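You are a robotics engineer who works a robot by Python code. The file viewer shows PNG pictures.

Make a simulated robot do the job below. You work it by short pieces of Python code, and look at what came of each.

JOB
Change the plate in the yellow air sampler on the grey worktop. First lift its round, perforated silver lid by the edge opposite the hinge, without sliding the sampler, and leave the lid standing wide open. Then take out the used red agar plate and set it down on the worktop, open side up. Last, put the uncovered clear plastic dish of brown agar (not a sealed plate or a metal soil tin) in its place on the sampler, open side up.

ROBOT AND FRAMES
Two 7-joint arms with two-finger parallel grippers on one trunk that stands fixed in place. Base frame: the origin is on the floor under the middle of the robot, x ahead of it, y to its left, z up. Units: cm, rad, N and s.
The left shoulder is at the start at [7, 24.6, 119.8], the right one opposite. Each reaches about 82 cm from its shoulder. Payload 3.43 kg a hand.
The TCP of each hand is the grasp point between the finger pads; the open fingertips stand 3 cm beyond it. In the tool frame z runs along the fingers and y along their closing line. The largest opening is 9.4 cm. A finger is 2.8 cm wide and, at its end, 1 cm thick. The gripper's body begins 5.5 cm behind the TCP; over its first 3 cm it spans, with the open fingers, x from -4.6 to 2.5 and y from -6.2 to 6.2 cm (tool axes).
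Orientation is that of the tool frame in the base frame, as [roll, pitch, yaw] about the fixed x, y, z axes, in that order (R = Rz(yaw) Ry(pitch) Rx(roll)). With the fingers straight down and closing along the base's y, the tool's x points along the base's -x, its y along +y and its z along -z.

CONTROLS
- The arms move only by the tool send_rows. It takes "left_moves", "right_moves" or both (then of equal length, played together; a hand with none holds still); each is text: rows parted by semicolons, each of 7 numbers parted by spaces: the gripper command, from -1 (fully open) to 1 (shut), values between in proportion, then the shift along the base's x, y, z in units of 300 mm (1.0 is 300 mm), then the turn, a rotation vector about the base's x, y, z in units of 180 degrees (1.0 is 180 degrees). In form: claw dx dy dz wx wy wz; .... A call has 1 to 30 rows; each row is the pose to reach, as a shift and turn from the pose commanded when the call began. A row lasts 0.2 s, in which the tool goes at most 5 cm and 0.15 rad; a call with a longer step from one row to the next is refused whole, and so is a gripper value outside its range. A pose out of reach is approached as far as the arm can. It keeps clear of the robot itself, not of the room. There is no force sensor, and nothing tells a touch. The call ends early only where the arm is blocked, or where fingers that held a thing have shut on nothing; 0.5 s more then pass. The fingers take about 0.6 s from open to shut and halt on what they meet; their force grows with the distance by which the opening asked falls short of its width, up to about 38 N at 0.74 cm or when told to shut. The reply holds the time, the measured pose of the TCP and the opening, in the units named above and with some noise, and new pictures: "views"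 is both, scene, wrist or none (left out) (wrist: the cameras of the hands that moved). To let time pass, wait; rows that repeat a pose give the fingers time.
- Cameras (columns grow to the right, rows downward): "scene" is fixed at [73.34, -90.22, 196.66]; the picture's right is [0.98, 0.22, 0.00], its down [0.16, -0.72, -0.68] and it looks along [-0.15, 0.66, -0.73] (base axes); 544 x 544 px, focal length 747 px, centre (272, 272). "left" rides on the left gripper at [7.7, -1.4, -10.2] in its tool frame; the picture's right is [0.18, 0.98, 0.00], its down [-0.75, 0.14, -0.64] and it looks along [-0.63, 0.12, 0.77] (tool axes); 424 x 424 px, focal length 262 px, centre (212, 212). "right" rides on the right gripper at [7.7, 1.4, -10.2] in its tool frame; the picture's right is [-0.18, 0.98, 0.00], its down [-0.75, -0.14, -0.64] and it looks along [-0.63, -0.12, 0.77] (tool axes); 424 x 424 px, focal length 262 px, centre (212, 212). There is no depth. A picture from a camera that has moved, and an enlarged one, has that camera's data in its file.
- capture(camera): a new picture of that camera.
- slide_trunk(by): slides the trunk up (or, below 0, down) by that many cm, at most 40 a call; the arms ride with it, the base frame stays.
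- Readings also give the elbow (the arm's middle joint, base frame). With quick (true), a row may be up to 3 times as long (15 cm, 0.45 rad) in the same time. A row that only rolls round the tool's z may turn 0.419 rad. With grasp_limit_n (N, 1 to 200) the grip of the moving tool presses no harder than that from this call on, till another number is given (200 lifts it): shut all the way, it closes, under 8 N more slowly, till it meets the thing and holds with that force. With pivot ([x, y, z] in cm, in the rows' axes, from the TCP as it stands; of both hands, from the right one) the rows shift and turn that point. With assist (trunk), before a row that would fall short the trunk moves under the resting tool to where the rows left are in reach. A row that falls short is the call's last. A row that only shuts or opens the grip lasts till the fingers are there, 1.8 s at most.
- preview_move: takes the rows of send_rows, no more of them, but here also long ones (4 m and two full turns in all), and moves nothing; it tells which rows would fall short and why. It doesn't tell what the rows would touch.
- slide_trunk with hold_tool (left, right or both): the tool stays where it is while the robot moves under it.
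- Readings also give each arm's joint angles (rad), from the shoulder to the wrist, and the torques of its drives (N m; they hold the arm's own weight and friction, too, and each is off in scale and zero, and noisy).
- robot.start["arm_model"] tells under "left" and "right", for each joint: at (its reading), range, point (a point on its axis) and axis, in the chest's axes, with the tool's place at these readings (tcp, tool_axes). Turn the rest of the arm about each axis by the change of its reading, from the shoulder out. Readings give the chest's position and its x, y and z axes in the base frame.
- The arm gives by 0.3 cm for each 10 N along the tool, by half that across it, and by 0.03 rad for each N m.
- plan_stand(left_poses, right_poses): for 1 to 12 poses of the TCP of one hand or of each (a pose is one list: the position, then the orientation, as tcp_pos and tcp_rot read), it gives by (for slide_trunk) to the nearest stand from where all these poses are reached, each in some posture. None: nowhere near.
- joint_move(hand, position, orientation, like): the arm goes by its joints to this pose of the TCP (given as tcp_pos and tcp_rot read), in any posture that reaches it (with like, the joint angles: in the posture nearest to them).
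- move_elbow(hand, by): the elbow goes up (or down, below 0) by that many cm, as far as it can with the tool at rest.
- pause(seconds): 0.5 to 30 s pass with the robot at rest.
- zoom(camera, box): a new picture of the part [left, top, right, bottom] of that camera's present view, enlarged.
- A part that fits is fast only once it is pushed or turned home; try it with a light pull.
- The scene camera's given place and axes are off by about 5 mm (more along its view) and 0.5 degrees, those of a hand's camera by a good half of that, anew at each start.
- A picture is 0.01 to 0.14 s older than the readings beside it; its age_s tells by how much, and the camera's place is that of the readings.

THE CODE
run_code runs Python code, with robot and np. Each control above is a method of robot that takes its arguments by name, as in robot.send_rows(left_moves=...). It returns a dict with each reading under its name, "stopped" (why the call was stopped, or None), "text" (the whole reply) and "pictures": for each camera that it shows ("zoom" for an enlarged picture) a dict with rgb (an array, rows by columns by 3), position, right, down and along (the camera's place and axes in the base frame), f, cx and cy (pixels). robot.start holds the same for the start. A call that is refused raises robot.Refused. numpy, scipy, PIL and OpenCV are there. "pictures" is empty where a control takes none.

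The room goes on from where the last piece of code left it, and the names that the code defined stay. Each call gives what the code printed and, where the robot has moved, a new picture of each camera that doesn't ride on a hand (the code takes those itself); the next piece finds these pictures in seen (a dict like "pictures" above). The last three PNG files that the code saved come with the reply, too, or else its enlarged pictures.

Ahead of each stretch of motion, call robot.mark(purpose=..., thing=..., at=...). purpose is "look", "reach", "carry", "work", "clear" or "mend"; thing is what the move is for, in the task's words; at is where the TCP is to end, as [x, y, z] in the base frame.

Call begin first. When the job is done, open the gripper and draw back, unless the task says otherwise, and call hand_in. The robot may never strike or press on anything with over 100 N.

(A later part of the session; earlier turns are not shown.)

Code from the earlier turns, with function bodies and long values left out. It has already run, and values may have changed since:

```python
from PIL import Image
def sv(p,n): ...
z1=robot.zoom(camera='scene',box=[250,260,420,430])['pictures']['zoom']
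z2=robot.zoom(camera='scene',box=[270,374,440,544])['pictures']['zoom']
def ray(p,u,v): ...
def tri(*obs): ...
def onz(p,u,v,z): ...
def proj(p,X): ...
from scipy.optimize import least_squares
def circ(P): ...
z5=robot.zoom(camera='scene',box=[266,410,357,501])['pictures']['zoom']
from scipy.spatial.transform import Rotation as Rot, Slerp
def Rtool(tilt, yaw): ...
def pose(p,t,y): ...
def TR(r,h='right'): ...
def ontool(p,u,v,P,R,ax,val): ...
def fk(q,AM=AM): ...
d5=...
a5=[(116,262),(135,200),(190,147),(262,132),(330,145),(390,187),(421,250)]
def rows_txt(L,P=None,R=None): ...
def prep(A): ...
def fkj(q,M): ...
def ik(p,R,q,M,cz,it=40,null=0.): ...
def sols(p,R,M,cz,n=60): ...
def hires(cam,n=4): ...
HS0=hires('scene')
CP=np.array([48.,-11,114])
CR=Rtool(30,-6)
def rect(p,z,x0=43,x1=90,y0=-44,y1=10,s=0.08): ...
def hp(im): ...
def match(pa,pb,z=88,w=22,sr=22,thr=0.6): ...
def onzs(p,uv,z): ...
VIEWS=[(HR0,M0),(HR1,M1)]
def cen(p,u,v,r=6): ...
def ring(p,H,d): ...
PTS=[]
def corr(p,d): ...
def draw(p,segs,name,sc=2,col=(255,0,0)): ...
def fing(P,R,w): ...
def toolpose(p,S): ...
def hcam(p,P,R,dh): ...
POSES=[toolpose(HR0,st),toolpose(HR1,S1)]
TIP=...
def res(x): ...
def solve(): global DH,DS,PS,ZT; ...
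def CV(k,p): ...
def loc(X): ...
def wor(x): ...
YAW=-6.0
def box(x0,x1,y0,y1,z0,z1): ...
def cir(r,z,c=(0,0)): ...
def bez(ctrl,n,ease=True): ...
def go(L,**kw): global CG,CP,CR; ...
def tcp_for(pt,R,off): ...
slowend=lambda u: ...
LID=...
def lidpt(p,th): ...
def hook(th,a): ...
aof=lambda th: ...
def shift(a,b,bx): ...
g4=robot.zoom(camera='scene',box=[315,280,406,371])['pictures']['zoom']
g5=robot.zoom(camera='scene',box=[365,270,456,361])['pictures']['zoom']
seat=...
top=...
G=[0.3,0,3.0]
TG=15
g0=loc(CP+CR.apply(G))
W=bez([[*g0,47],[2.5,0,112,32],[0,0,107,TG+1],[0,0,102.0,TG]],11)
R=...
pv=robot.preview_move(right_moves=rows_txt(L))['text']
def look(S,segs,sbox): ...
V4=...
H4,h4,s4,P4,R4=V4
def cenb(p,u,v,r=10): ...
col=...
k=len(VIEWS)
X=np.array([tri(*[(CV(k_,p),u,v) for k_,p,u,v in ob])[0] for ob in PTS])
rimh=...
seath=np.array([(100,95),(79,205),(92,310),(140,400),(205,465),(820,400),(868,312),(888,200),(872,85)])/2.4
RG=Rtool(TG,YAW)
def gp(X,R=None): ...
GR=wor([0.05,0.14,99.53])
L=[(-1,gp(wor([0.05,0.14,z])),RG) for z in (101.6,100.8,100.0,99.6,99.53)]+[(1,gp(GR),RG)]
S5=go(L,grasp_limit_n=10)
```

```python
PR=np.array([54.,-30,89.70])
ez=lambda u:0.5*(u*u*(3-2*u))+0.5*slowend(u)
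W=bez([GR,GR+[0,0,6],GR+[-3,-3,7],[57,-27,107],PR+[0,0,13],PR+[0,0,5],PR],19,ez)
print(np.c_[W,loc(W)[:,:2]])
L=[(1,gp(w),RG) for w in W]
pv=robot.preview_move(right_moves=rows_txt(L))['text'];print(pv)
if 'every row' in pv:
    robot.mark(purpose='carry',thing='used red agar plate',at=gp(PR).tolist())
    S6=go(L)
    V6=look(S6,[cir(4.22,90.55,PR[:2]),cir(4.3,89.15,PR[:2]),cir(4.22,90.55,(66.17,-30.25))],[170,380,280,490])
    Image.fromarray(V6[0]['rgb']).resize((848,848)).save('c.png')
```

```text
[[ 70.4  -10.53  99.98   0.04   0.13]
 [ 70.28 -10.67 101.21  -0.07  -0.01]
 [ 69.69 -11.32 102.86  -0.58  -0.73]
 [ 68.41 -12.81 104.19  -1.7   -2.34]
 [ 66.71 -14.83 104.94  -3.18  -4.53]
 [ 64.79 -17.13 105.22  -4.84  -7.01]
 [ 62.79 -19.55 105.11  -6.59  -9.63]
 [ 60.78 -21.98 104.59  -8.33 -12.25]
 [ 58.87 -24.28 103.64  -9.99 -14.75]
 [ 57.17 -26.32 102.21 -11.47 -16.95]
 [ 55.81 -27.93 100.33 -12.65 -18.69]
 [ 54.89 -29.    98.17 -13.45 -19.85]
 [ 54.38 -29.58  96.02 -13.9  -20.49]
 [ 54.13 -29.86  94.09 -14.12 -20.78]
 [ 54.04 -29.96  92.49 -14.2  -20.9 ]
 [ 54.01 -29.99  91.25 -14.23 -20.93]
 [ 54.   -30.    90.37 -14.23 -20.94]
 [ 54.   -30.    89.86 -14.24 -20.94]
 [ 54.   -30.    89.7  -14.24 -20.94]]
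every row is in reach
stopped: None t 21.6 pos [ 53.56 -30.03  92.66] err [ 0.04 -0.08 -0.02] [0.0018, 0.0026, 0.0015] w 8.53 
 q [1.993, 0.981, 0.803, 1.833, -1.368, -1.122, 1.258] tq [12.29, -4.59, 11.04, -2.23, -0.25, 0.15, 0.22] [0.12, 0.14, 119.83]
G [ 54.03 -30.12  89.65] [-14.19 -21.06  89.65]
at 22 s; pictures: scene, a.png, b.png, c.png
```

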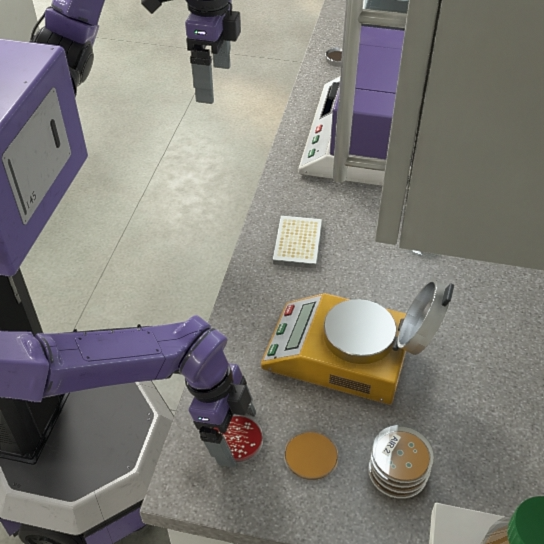

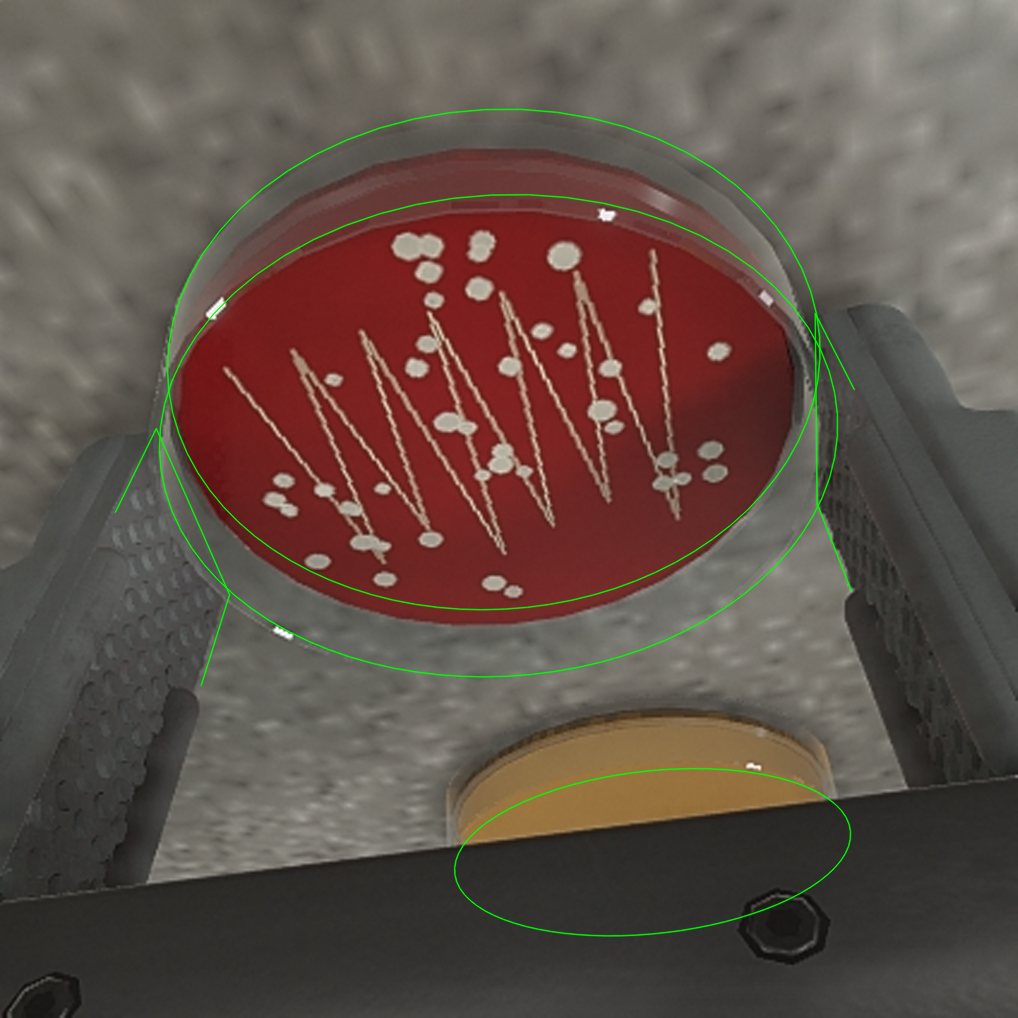

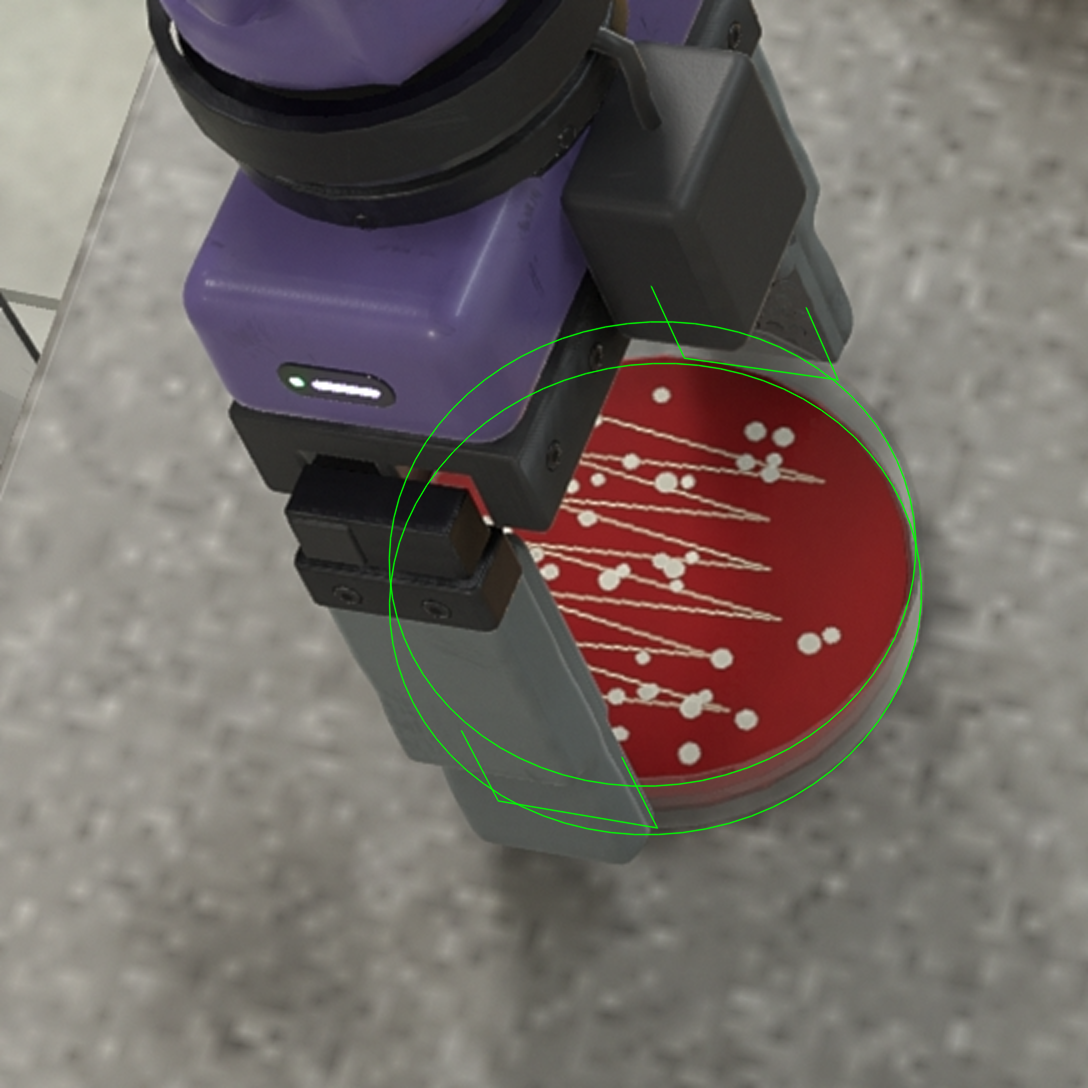

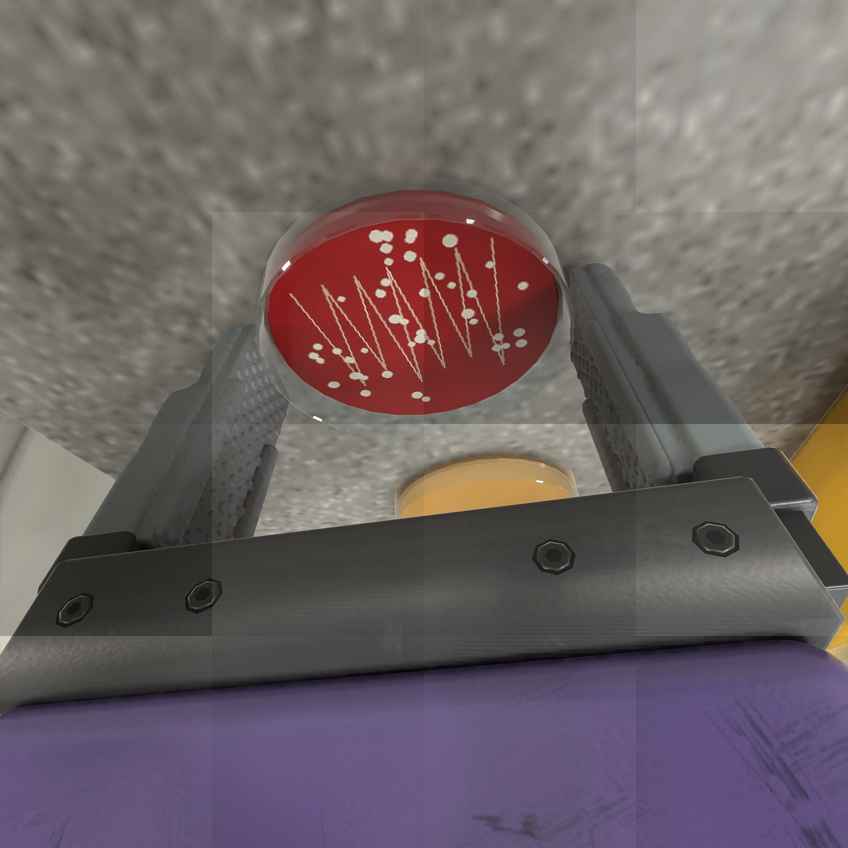

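```python
SC=corr(HS0,DS)
def locate(V):
    H,h,g,P,R=V;M=match(SC,hcam(H,P,R,DH),z=ZT,w=16,sr=12,thr=0.7);X=onzs(SC,M[:,:2],ZT)
    f=lambda e:(onzs(hcam(H,P+e[:3],Rot.from_rotvec(e[3:])*R,DH),M[:,2:],ZT)-X)[:,:2].ravel()/0.02
    s=least_squares(lambda e:np.r_[f(e),e/[.3,.3,.3,.005,.005,.005]],np.zeros(6),loss='soft_l1',x_scale='jac');e=s.x
    print(len(M),np.round(e,4).tolist(),np.median(abs(s.fun)));return P+e[:3],Rot.from_rotvec(e[3:])*R
P6,R6=locate(V6);print(P6+R6.apply(G))
c6=hcam(V6[1],P6,R6,DH);s6=corr(V6[2],DS)
for a,b in [((661,395),(718,351)),((689,753),(317,561)),((746,719),(385,579))]:
    print(tri((s6,*cenb(s6,a[0]/2,a[1]/2,7)),(c6,*cenb(c6,b[0]/2.4,b[1]/2.4,7))))
for z in (90.45,90.55,90.65):print(z,circ(onzs(CV(-1,z5),d5,z)))
for z in (89.65,89.75):print(z,circ(onzs(CV(-1,z5),a5,z)))
draw(c6,[cir(4.3,89.15,(66.18,-30.25)),cir(4.25,90.55,(66.18,-30.25))],'a.png',sc=2.4,col=(0,255,0))
```

```text
22 [0.0007, 0.1237, 0.2342, -0.0012, -0.0007, -0.0002] 0.23335004054809455
[ 54.03 -30.    89.89]
(array([ 53.32, -26.88,  89.95]), array([0., 0.]))
(array([ 55.37, -33.09,  89.95]), array([0., 0.]))
(array([ 56.11, -32.31,  89.94]), array([0., 0.]))
90.45 (array([ 66.18, -30.22]), np.float64(4.249553807649441), np.float64(0.0475271228988637))
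90.55 (array([ 66.19, -30.28]), np.float64(4.245496046604423), np.float64(0.04748174079132561))
90.65 (array([ 66.2 , -30.33]), np.float64(4.241438285559209), np.float64(0.04743635868378757))
89.65 (array([ 66.19, -30.22]), np.float64(4.030861955676207), np.float64(0.022097863323431572))
89.75 (array([ 66.19, -30.27]), np.float64(4.027042195307021), np.float64(0.022076922754511577))
at 22 s; pictures: a.png
```

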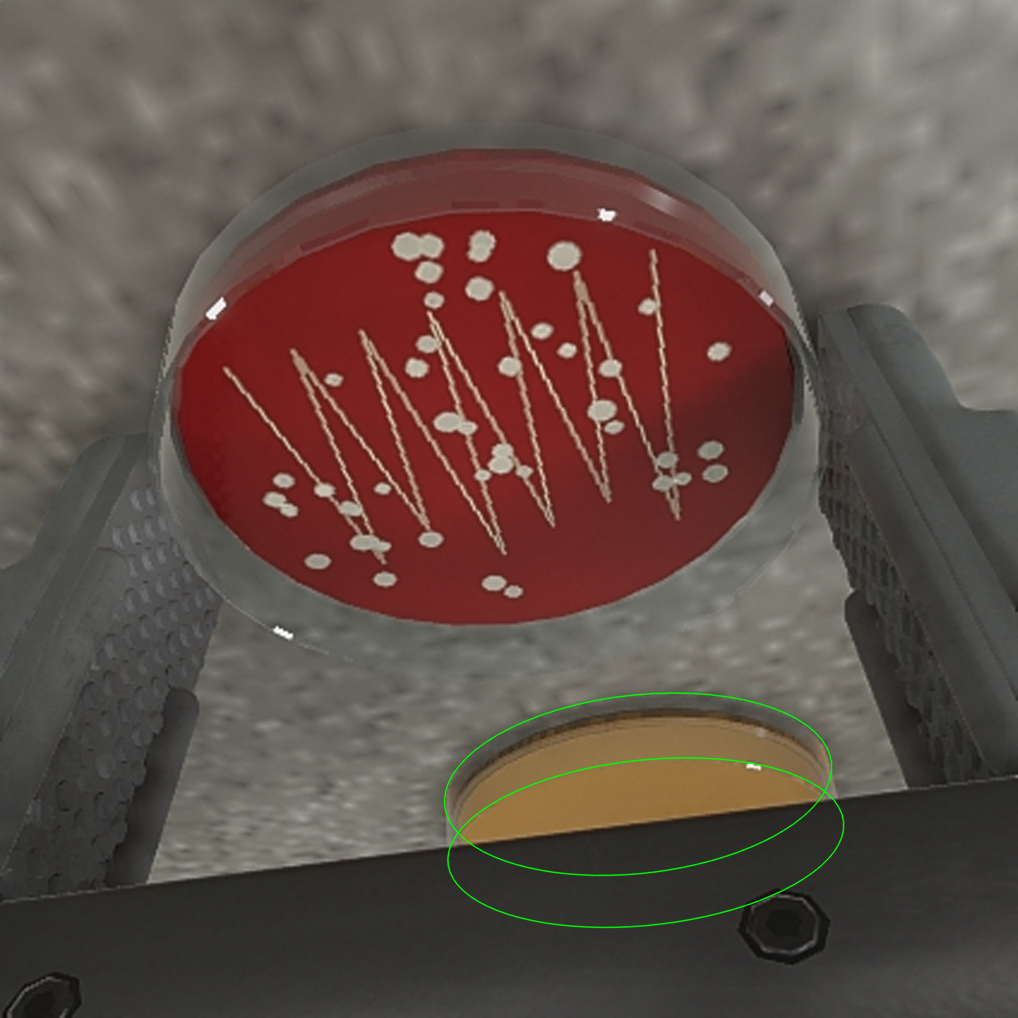

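```python
PR=np.array([54.,-30,89.47])
robot.mark(purpose='carry',thing='used red agar plate',at=gp(PR).tolist())
S7=go([(1,gp(PR),RG),(-1,gp(PR),RG)])
if S7['right_gripper_width']>9.25:
    PB=np.array([66.17,-30.32,91.9])
    W=bez([PR,PR+[0,0,5],PR+[3,0,5.5],PB+[-2,0,2.5],PB],9)
    robot.mark(purpose='reach',thing='uncovered clear plastic dish of brown agar',at=gp([66.17,-30.32,89.55]).tolist())
    S8=go([(-1,gp(w),RG) for w in W])
    V8=look(S8,[cir(4.25,90.55,(66.19,-30.28)),cir(4.25,90.55,(54,-30))],[210,380,350,520])
    P8,R8=locate(V8);print(P8+R8.apply(G))
    draw(hcam(V8[1],P8,R8,DH),[cir(4.25,90.55,(66.19,-30.28)),cir(4.03,89.72,(66.19,-30.28))],'a.png',sc=2.4,col=(0,255,0))
```

```text
stopped: None t 22.3 pos [ 53.61 -30.01  92.48] err [ 0.09 -0.06  0.03] [0.0018, 0.0026, 0.0015] w 9.42 
 q [1.99, 0.979, 0.801, 1.829, -1.374, -1.115, 1.258] tq [12.16, -4.4, 10.97, -1.78, -0.2, 0.08, 0.18] [0.12, 0.14, 119.83]
stopped: None t 24.6 pos [ 65.78 -30.27  94.95] err [ 0.09 -0.    0.07] [0.002, 0.0046, 0.0015] w 9.42 
 q [1.805, 0.672, 0.972, 1.227, -1.063, -1.176, 0.932] tq [16.45, -2.67, 10.1, -4.14, -0.2, 0.22, 0.15] [0.03, -0.12, 119.89]
G [ 66.21 -30.31  92.01] [ -2.06 -19.98  92.01]
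29 [-0.1122, 0.0271, 0.0902, -0.0004, 0.0008, 0.0005] 0.22346306742520028
[ 66.1  -30.29  92.1 ]
at 25 s; pictures: scene, b.png, a.png
```

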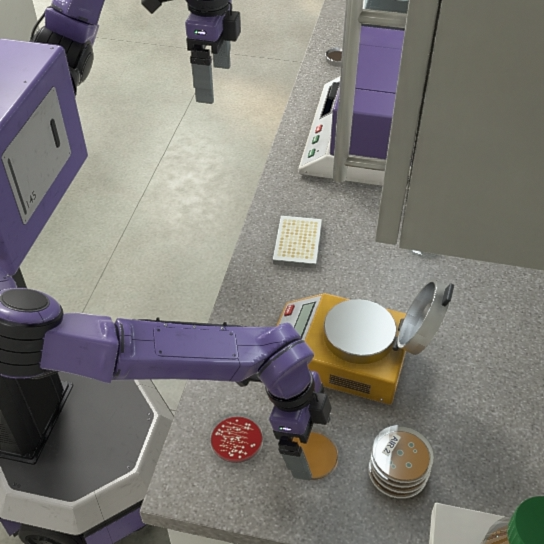

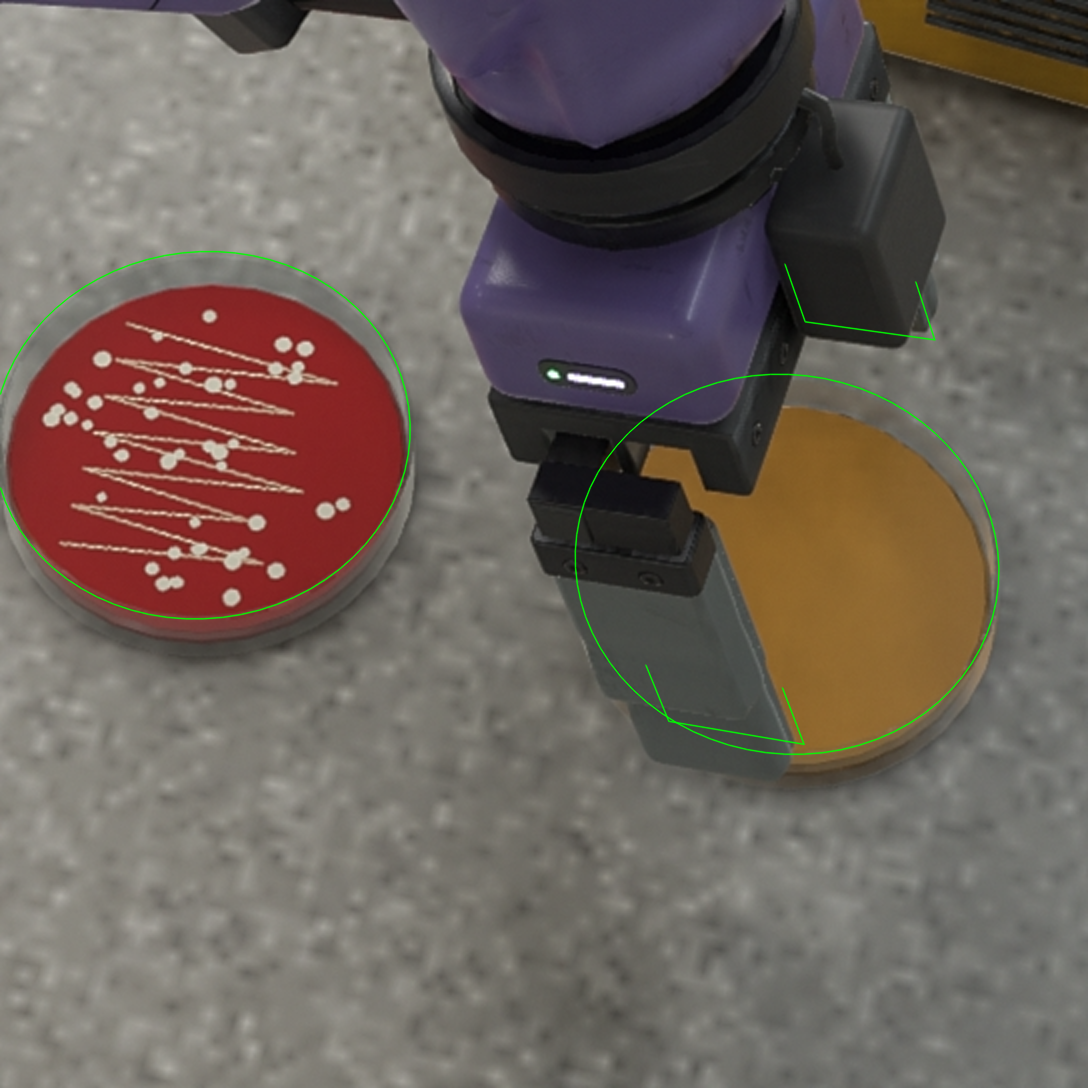

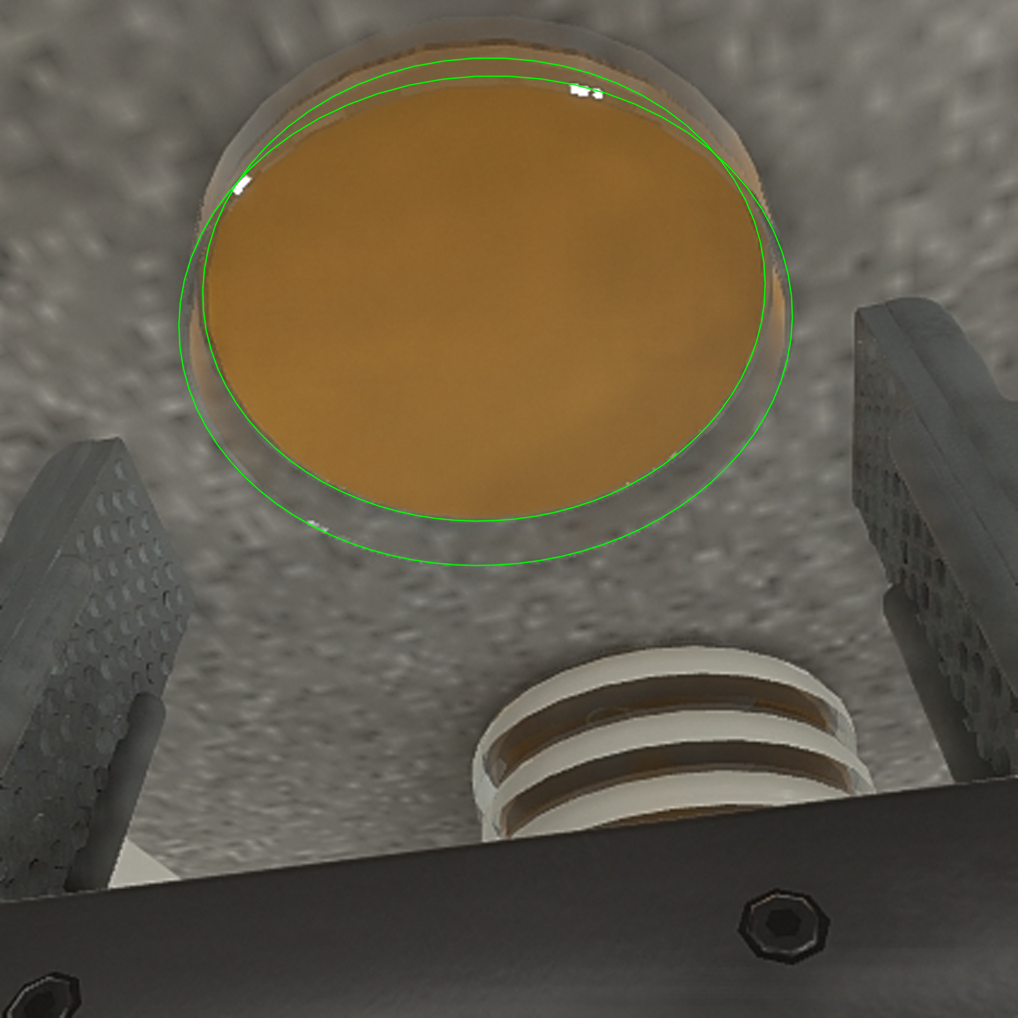

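```python
GB=np.array([66.27,-30.31,89.48])
robot.mark(purpose='reach',thing='uncovered clear plastic dish of brown agar',at=gp(GB).tolist())
S9=go([(-1,gp(GB+[0,0,d]),RG) for d in (2.05,1.25,0.5,0.1,0)]+[(1,gp(GB),RG)],grasp_limit_n=10)
V9=look(S9,[cir(4.25,90.55,(66.19,-30.28))],[250,390,360,500])
P9,R9=locate(V9);print(P9+R9.apply(G))
draw(hcam(V9[1],P9,R9,DH),[cir(4.25,90.55,(66.19,-30.28)),cir(4.03,89.72,(66.19,-30.28))],'a.png',sc=2.4,col=(0,255,0))
```

```text
stopped: None t 26.8 pos [ 65.82 -30.24  92.54] err [0.03 0.02 0.08] [0.0018, 0.0026, 0.0015] w 8.54 
 q [1.761, 0.649, 0.955, 1.194, -1.079, -1.119, 0.913] tq [17.07, -2.26, 10.3, -4.17, -0.08, 0.02, 0.14] [0.03, -0.12, 119.89]
G [ 66.29 -30.32  89.55] [ -1.98 -19.98  89.55]
18 [-0.0223, 0.0532, 0.0812, -0.0002, -0.0005, -0.0004] 0.23415506408213105
[ 66.27 -30.27  89.64]
at 27 s; pictures: scene, b.png, a.png
```

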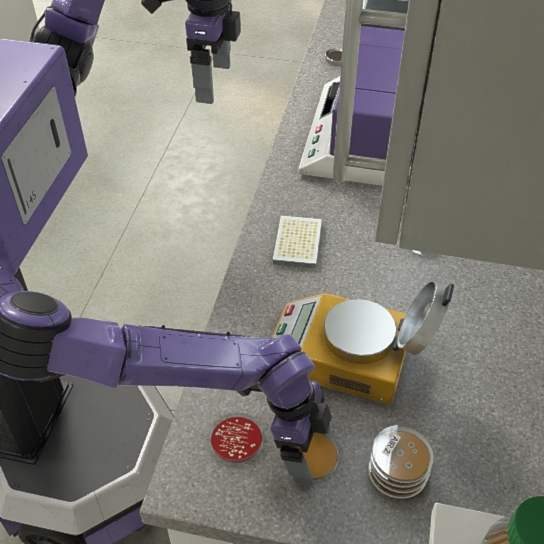

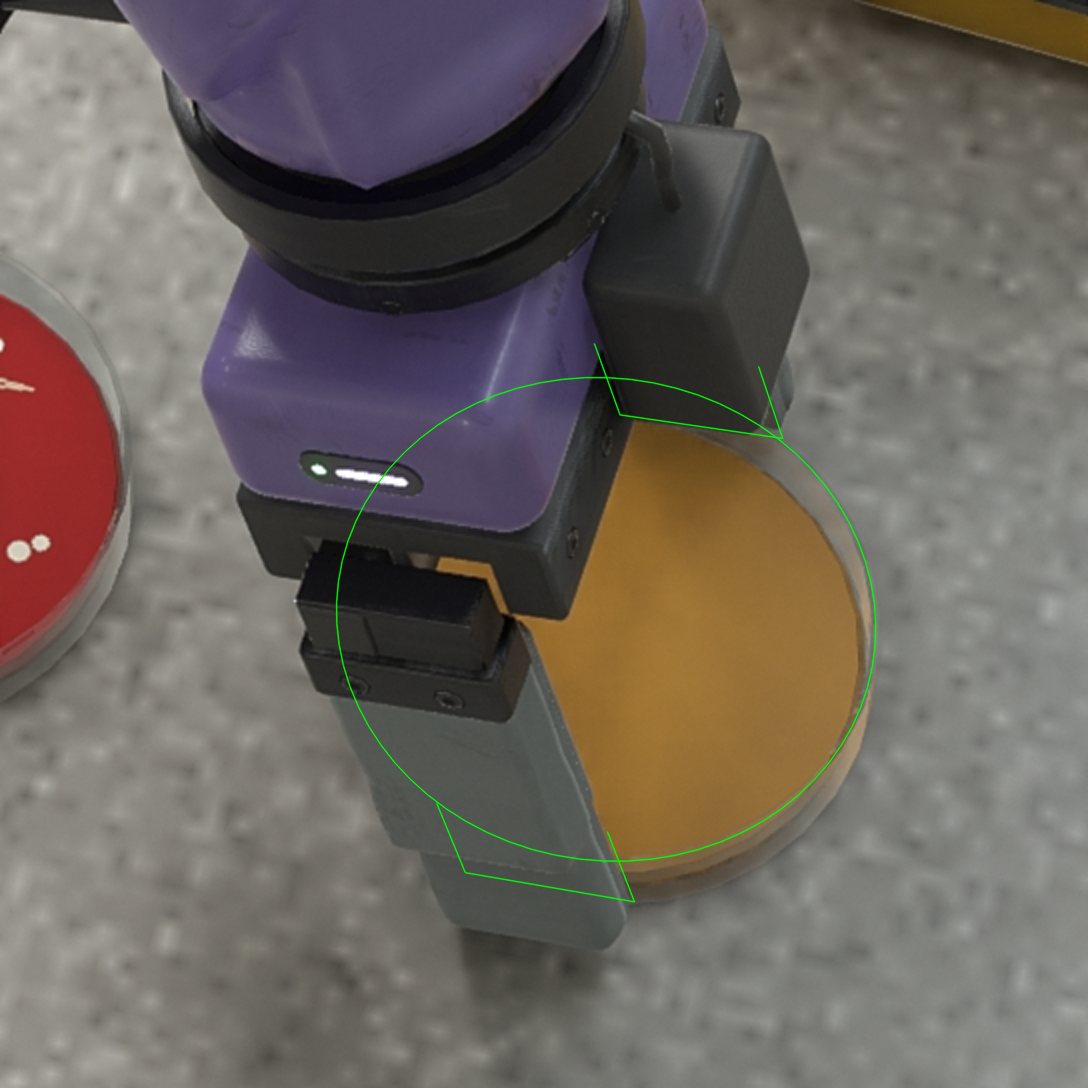

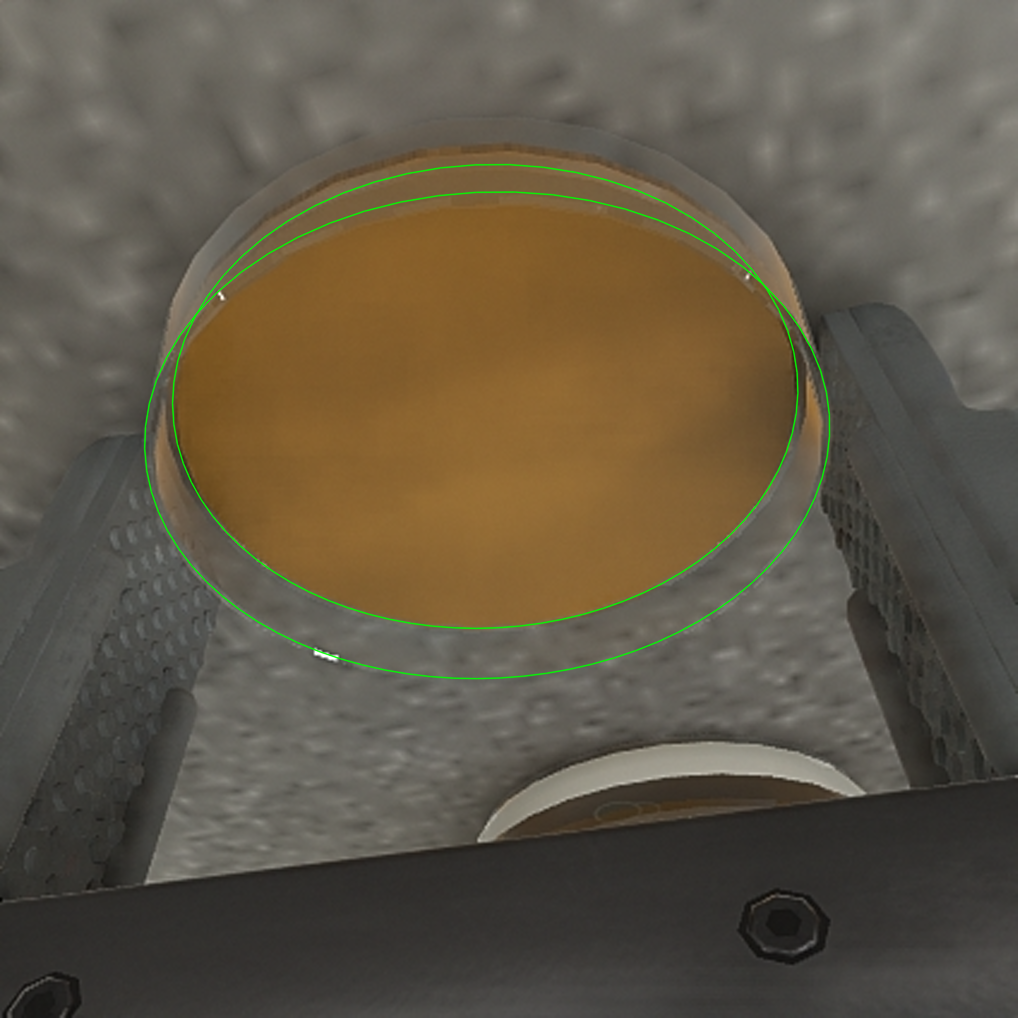

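```python
GS=wor([0.08,0.10,99.45])
W=bez([GB,GB+[0,0,9],GB+[0,0,17],[68,-20,106],GS+[0,0,6.5],GS+[0,0,4],GS],18,ez)
print(loc(W))
L=[(1,gp(w),RG) for w in W]
pv=robot.preview_move(right_moves=rows_txt(L))['text'];print(pv)
if 'every row' in pv:
    robot.mark(purpose='carry',thing='uncovered clear plastic dish of brown agar',at=gp(GS).tolist())
    S10=go(L)
    V10=look(S10,[wor(cir(4.22,100.33,(0.02,0.15)))],[310,270,410,370])
```

```text
[[ -2.   -19.97  89.93]
 [ -2.   -19.96  91.15]
 [ -2.   -19.91  93.  ]
 [ -1.98 -19.7   95.31]
 [ -1.94 -19.12  97.9 ]
 [ -1.84 -17.86 100.48]
 [ -1.66 -15.78 102.59]
 [ -1.42 -13.15 103.98]
 [ -1.14 -10.35 104.71]
 [ -0.85  -7.62 104.96]
 [ -0.57  -5.11 104.82]
 [ -0.31  -2.93 104.32]
 [ -0.1   -1.23 103.43]
 [  0.03  -0.26 102.18]
 [  0.07   0.04 100.99]
 [  0.08   0.1  100.12]
 [  0.08   0.1   99.61]
 [  0.08   0.1   99.45]]
every row is in reach
stopped: None t 30.8 pos [ 70.01 -10.49 102.37] err [ 0.06  0.03 -0.06] [0.0018, 0.0026, 0.0015] w 8.53 
 q [1.805, 0.12, 1.042, 0.791, -0.813, -1.419, 1.117] tq [18.66, 0.14, 7.45, -5.16, -0.24, 0.18, 0.14] [0.01, 0.01, 119.67]
G [ 70.48 -10.53  99.43] [ 0.12  0.14 99.43]
at 31 s; pictures: scene, a.png, b.png
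```

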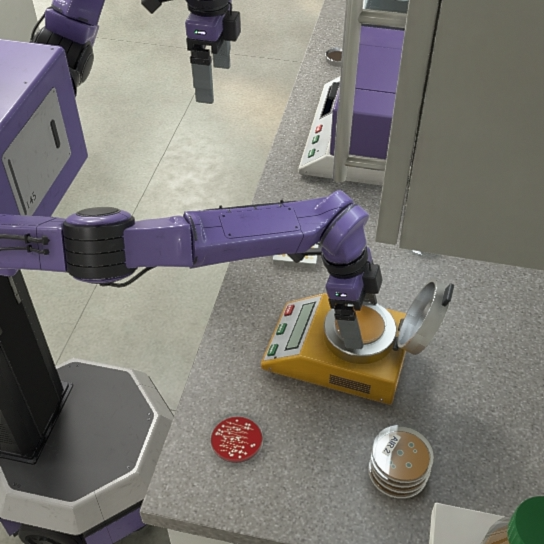

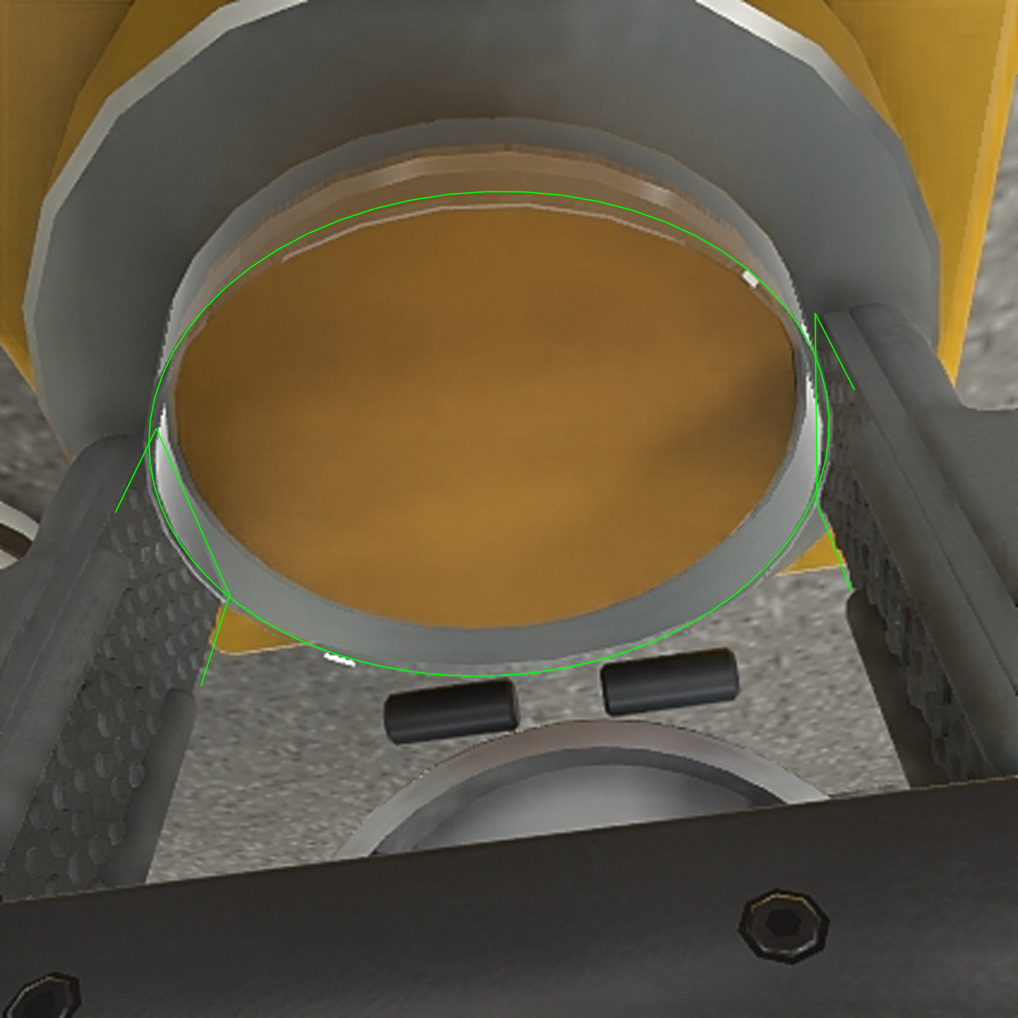

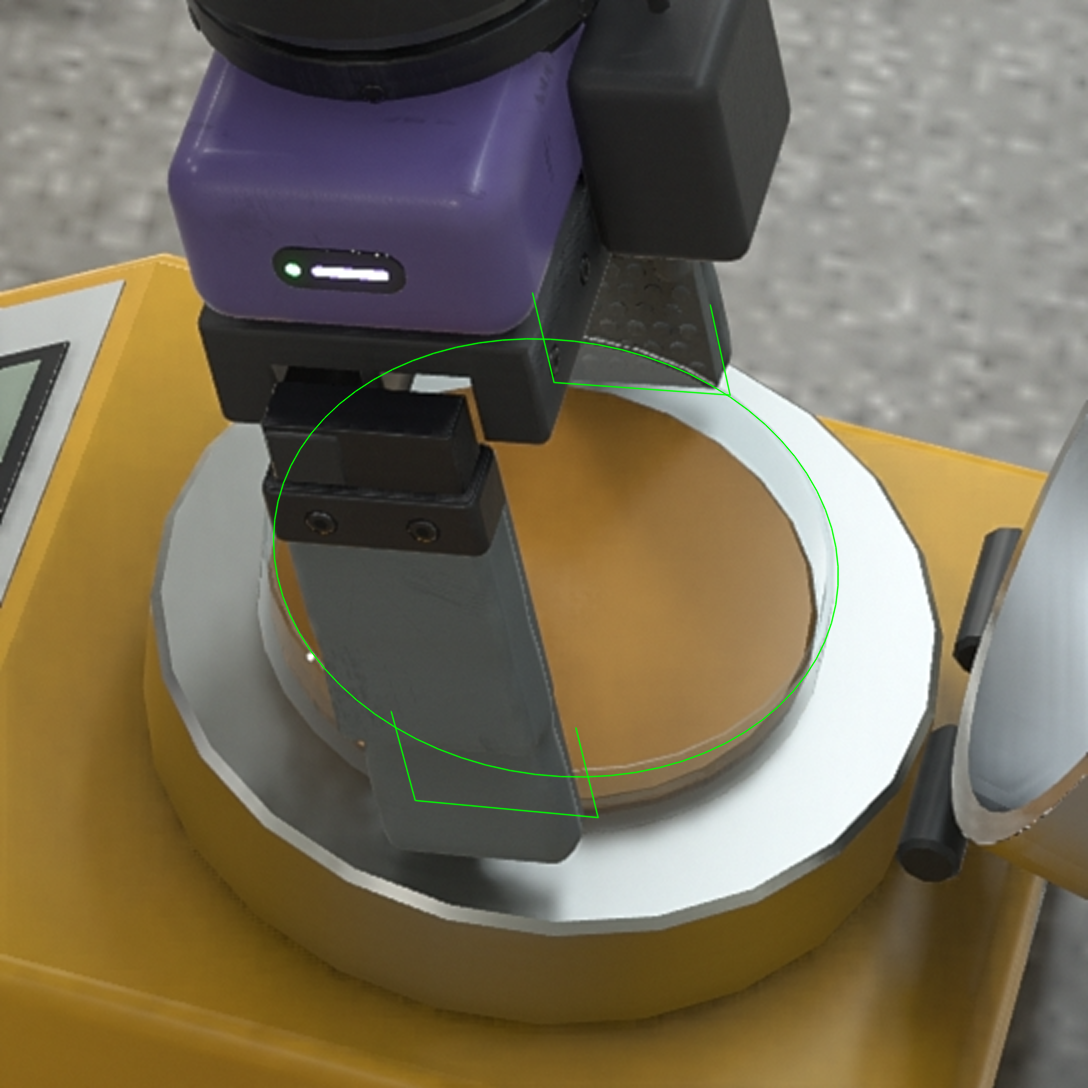

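```python
END=np.array([55.,-14,112])
robot.mark(purpose='clear',thing='uncovered clear plastic dish of brown agar',at=gp(END).tolist())
W=bez([GS,GS+[0,0,6],GS+[-3,0,10.5],END],11)
S11=go([(-1,gp(GS),RG)]+[(-1,gp(w),RG) for w in W])
e1=robot.zoom(camera='scene',box=[250,260,420,430])['pictures']['zoom']
e2=robot.zoom(camera='scene',box=[270,374,440,544])['pictures']['zoom']
print('sampler',shift(z1,e1,(50,200,170,330)),shift(z1,e1,(250,360,440,450)),'stack',shift(z2,e2,(330,170,520,390)))
e3=robot.zoom(camera='scene',box=[195,250,465,520])['pictures']['zoom'];draw(e3,[],'a.png')
e4=robot.zoom(camera='scene',box=[315,280,406,371])['pictures']['zoom'];draw(corr(e4,DS),[wor(cir(4.24,100.36,(0.02,0.15)))],'b.png',col=(0,255,0))
e5=robot.zoom(camera='scene',box=[365,270,456,361])['pictures']['zoom'];print('lid',shift(g5,e5,(410,50,515,220)))
draw(robot.capture(camera='right')['pictures']['right'],[],'c.png')
```

```text
stopped: None t 33.9 pos [ 54.52 -13.76 115.02] err [0.   0.19 0.04] [0.0018, 0.0026, 0.0015] w 9.41 
 q [2.313, 0.569, 1.03, 1.682, -0.744, -1.553, 1.506] tq [13.94, -0.98, 9.97, -5.84, -0.15, -0.16, 0.2] [-0.03, -0.01, 119.79]
sampler (0, 0, 0.99) (0, 0, 0.99) stack (0, 0, 1.0)
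lid (15, 15, 0.49)
at 34 s; pictures: scene, a.png, b.png, c.png
```

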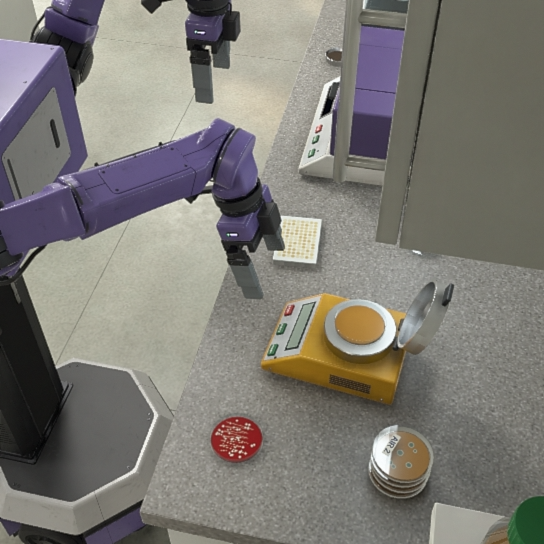

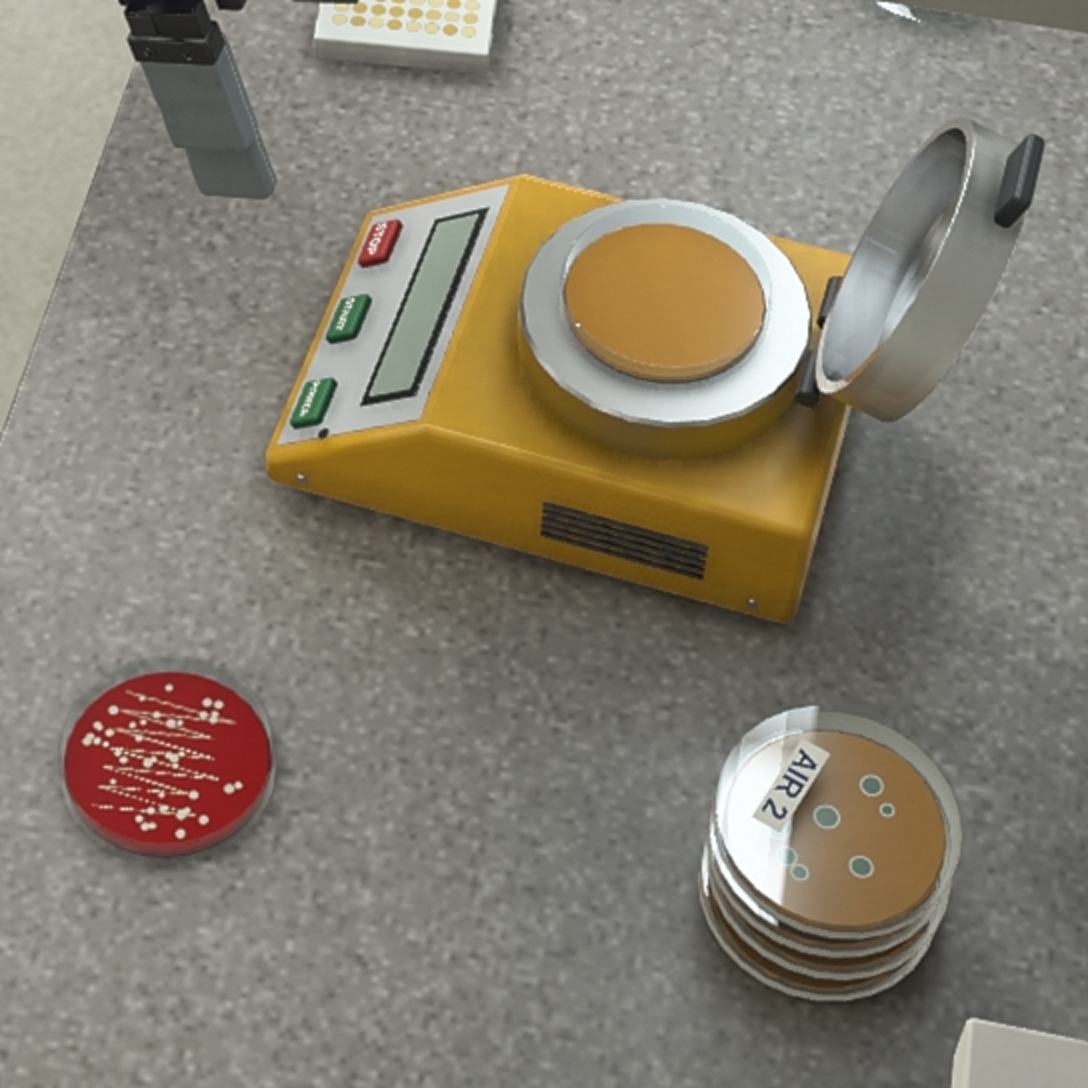

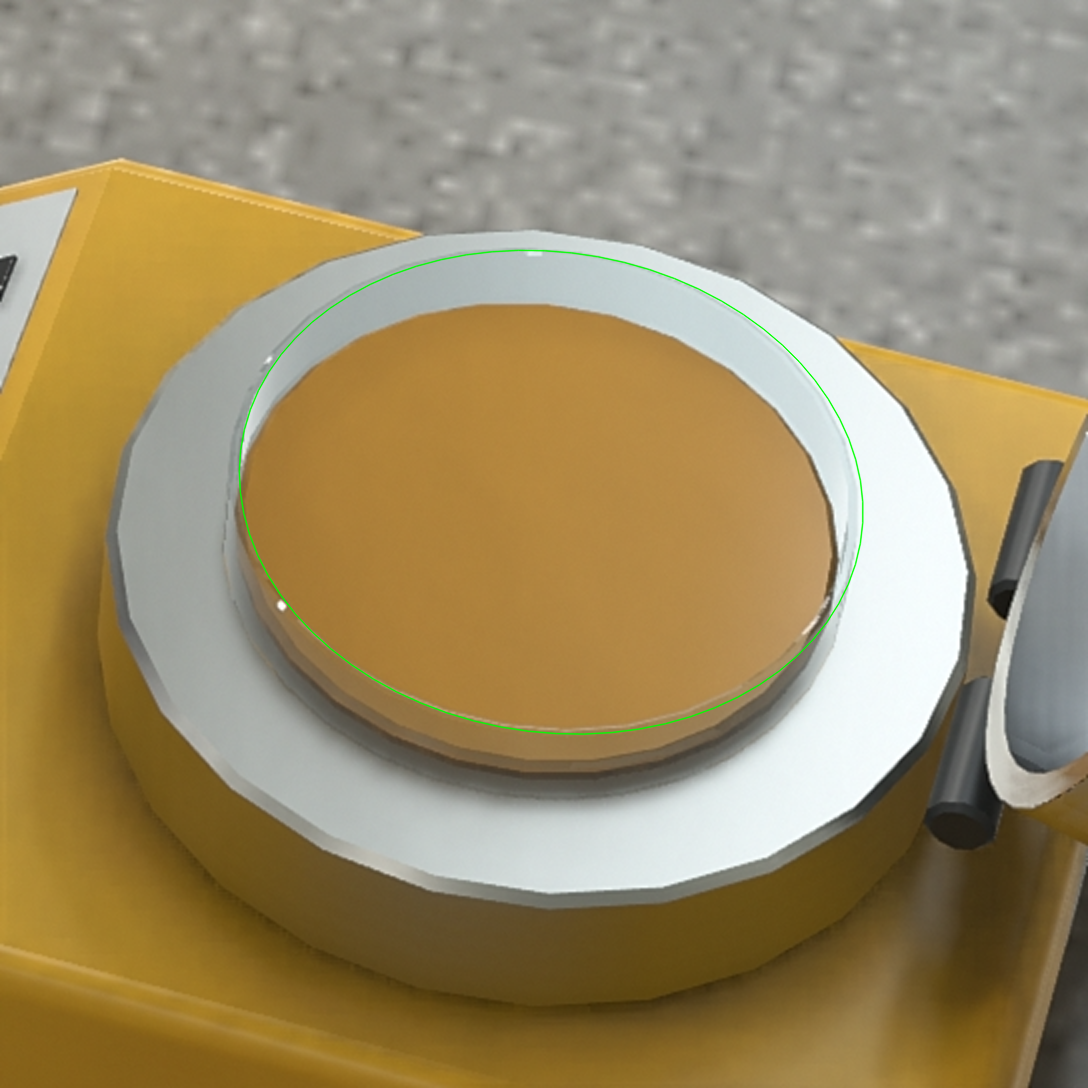

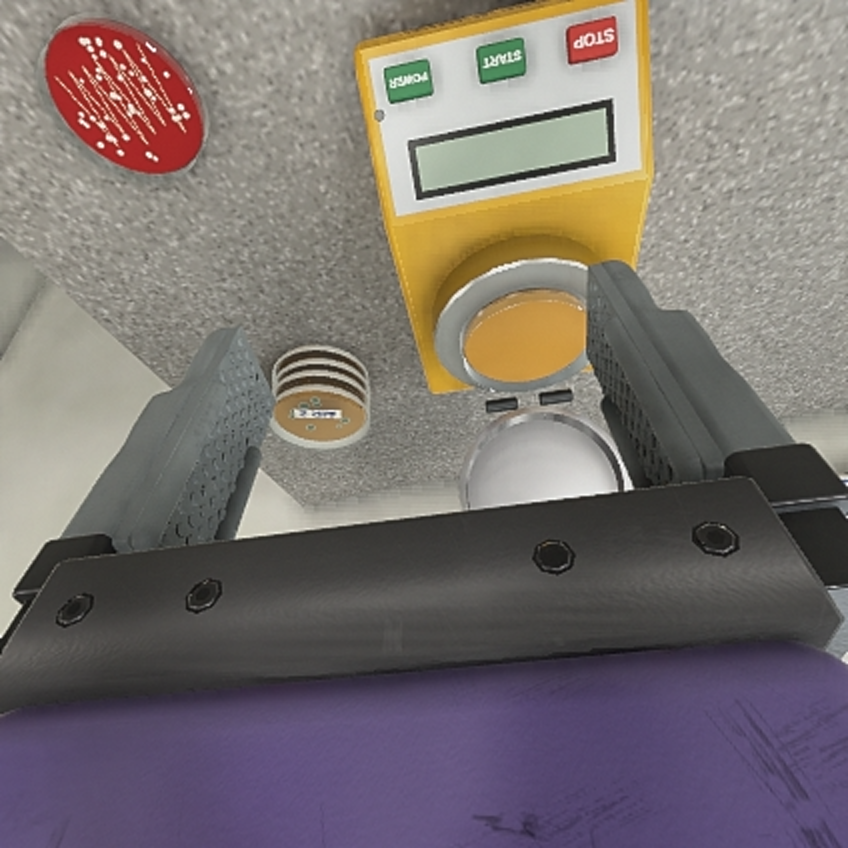

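```python
draw(corr(e5,DS),[wor(lidpt(s,110)) for s in LID],'a.png',sc=1.5)
e6=robot.zoom(camera='scene',box=[310,270,410,370])['pictures']['zoom'];print('lid rim since 15 s',shift(s4,e6,(478,330,528,425)))
```

```text
lid rim since 15 s (15, -15, 0.68)
at 34 s; pictures: a.png
```

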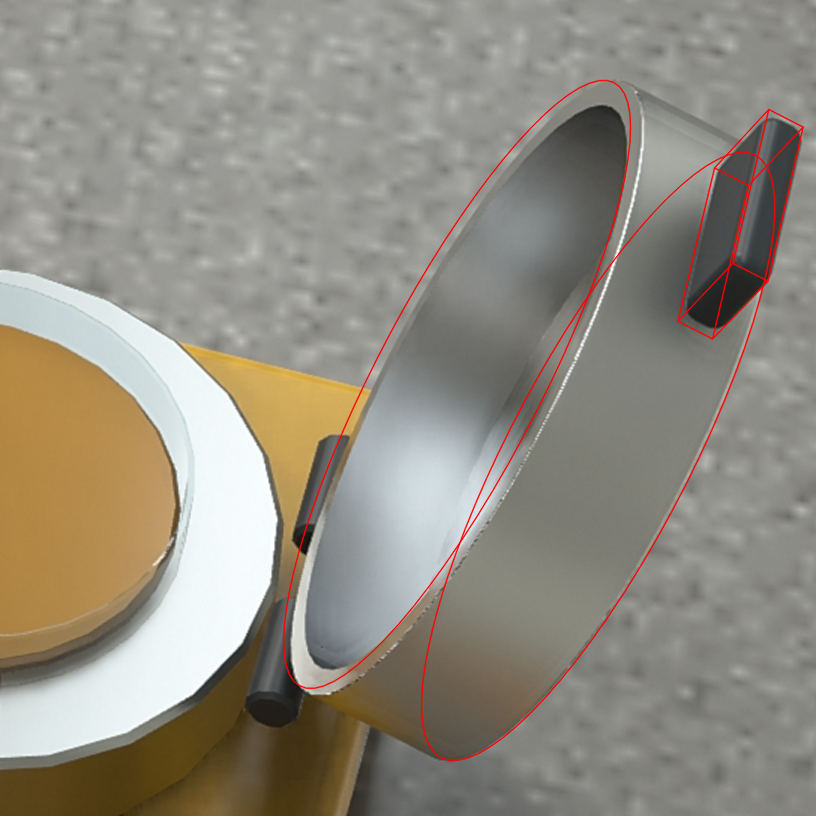

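Request:
hand_in()

```text
Handed in.
```

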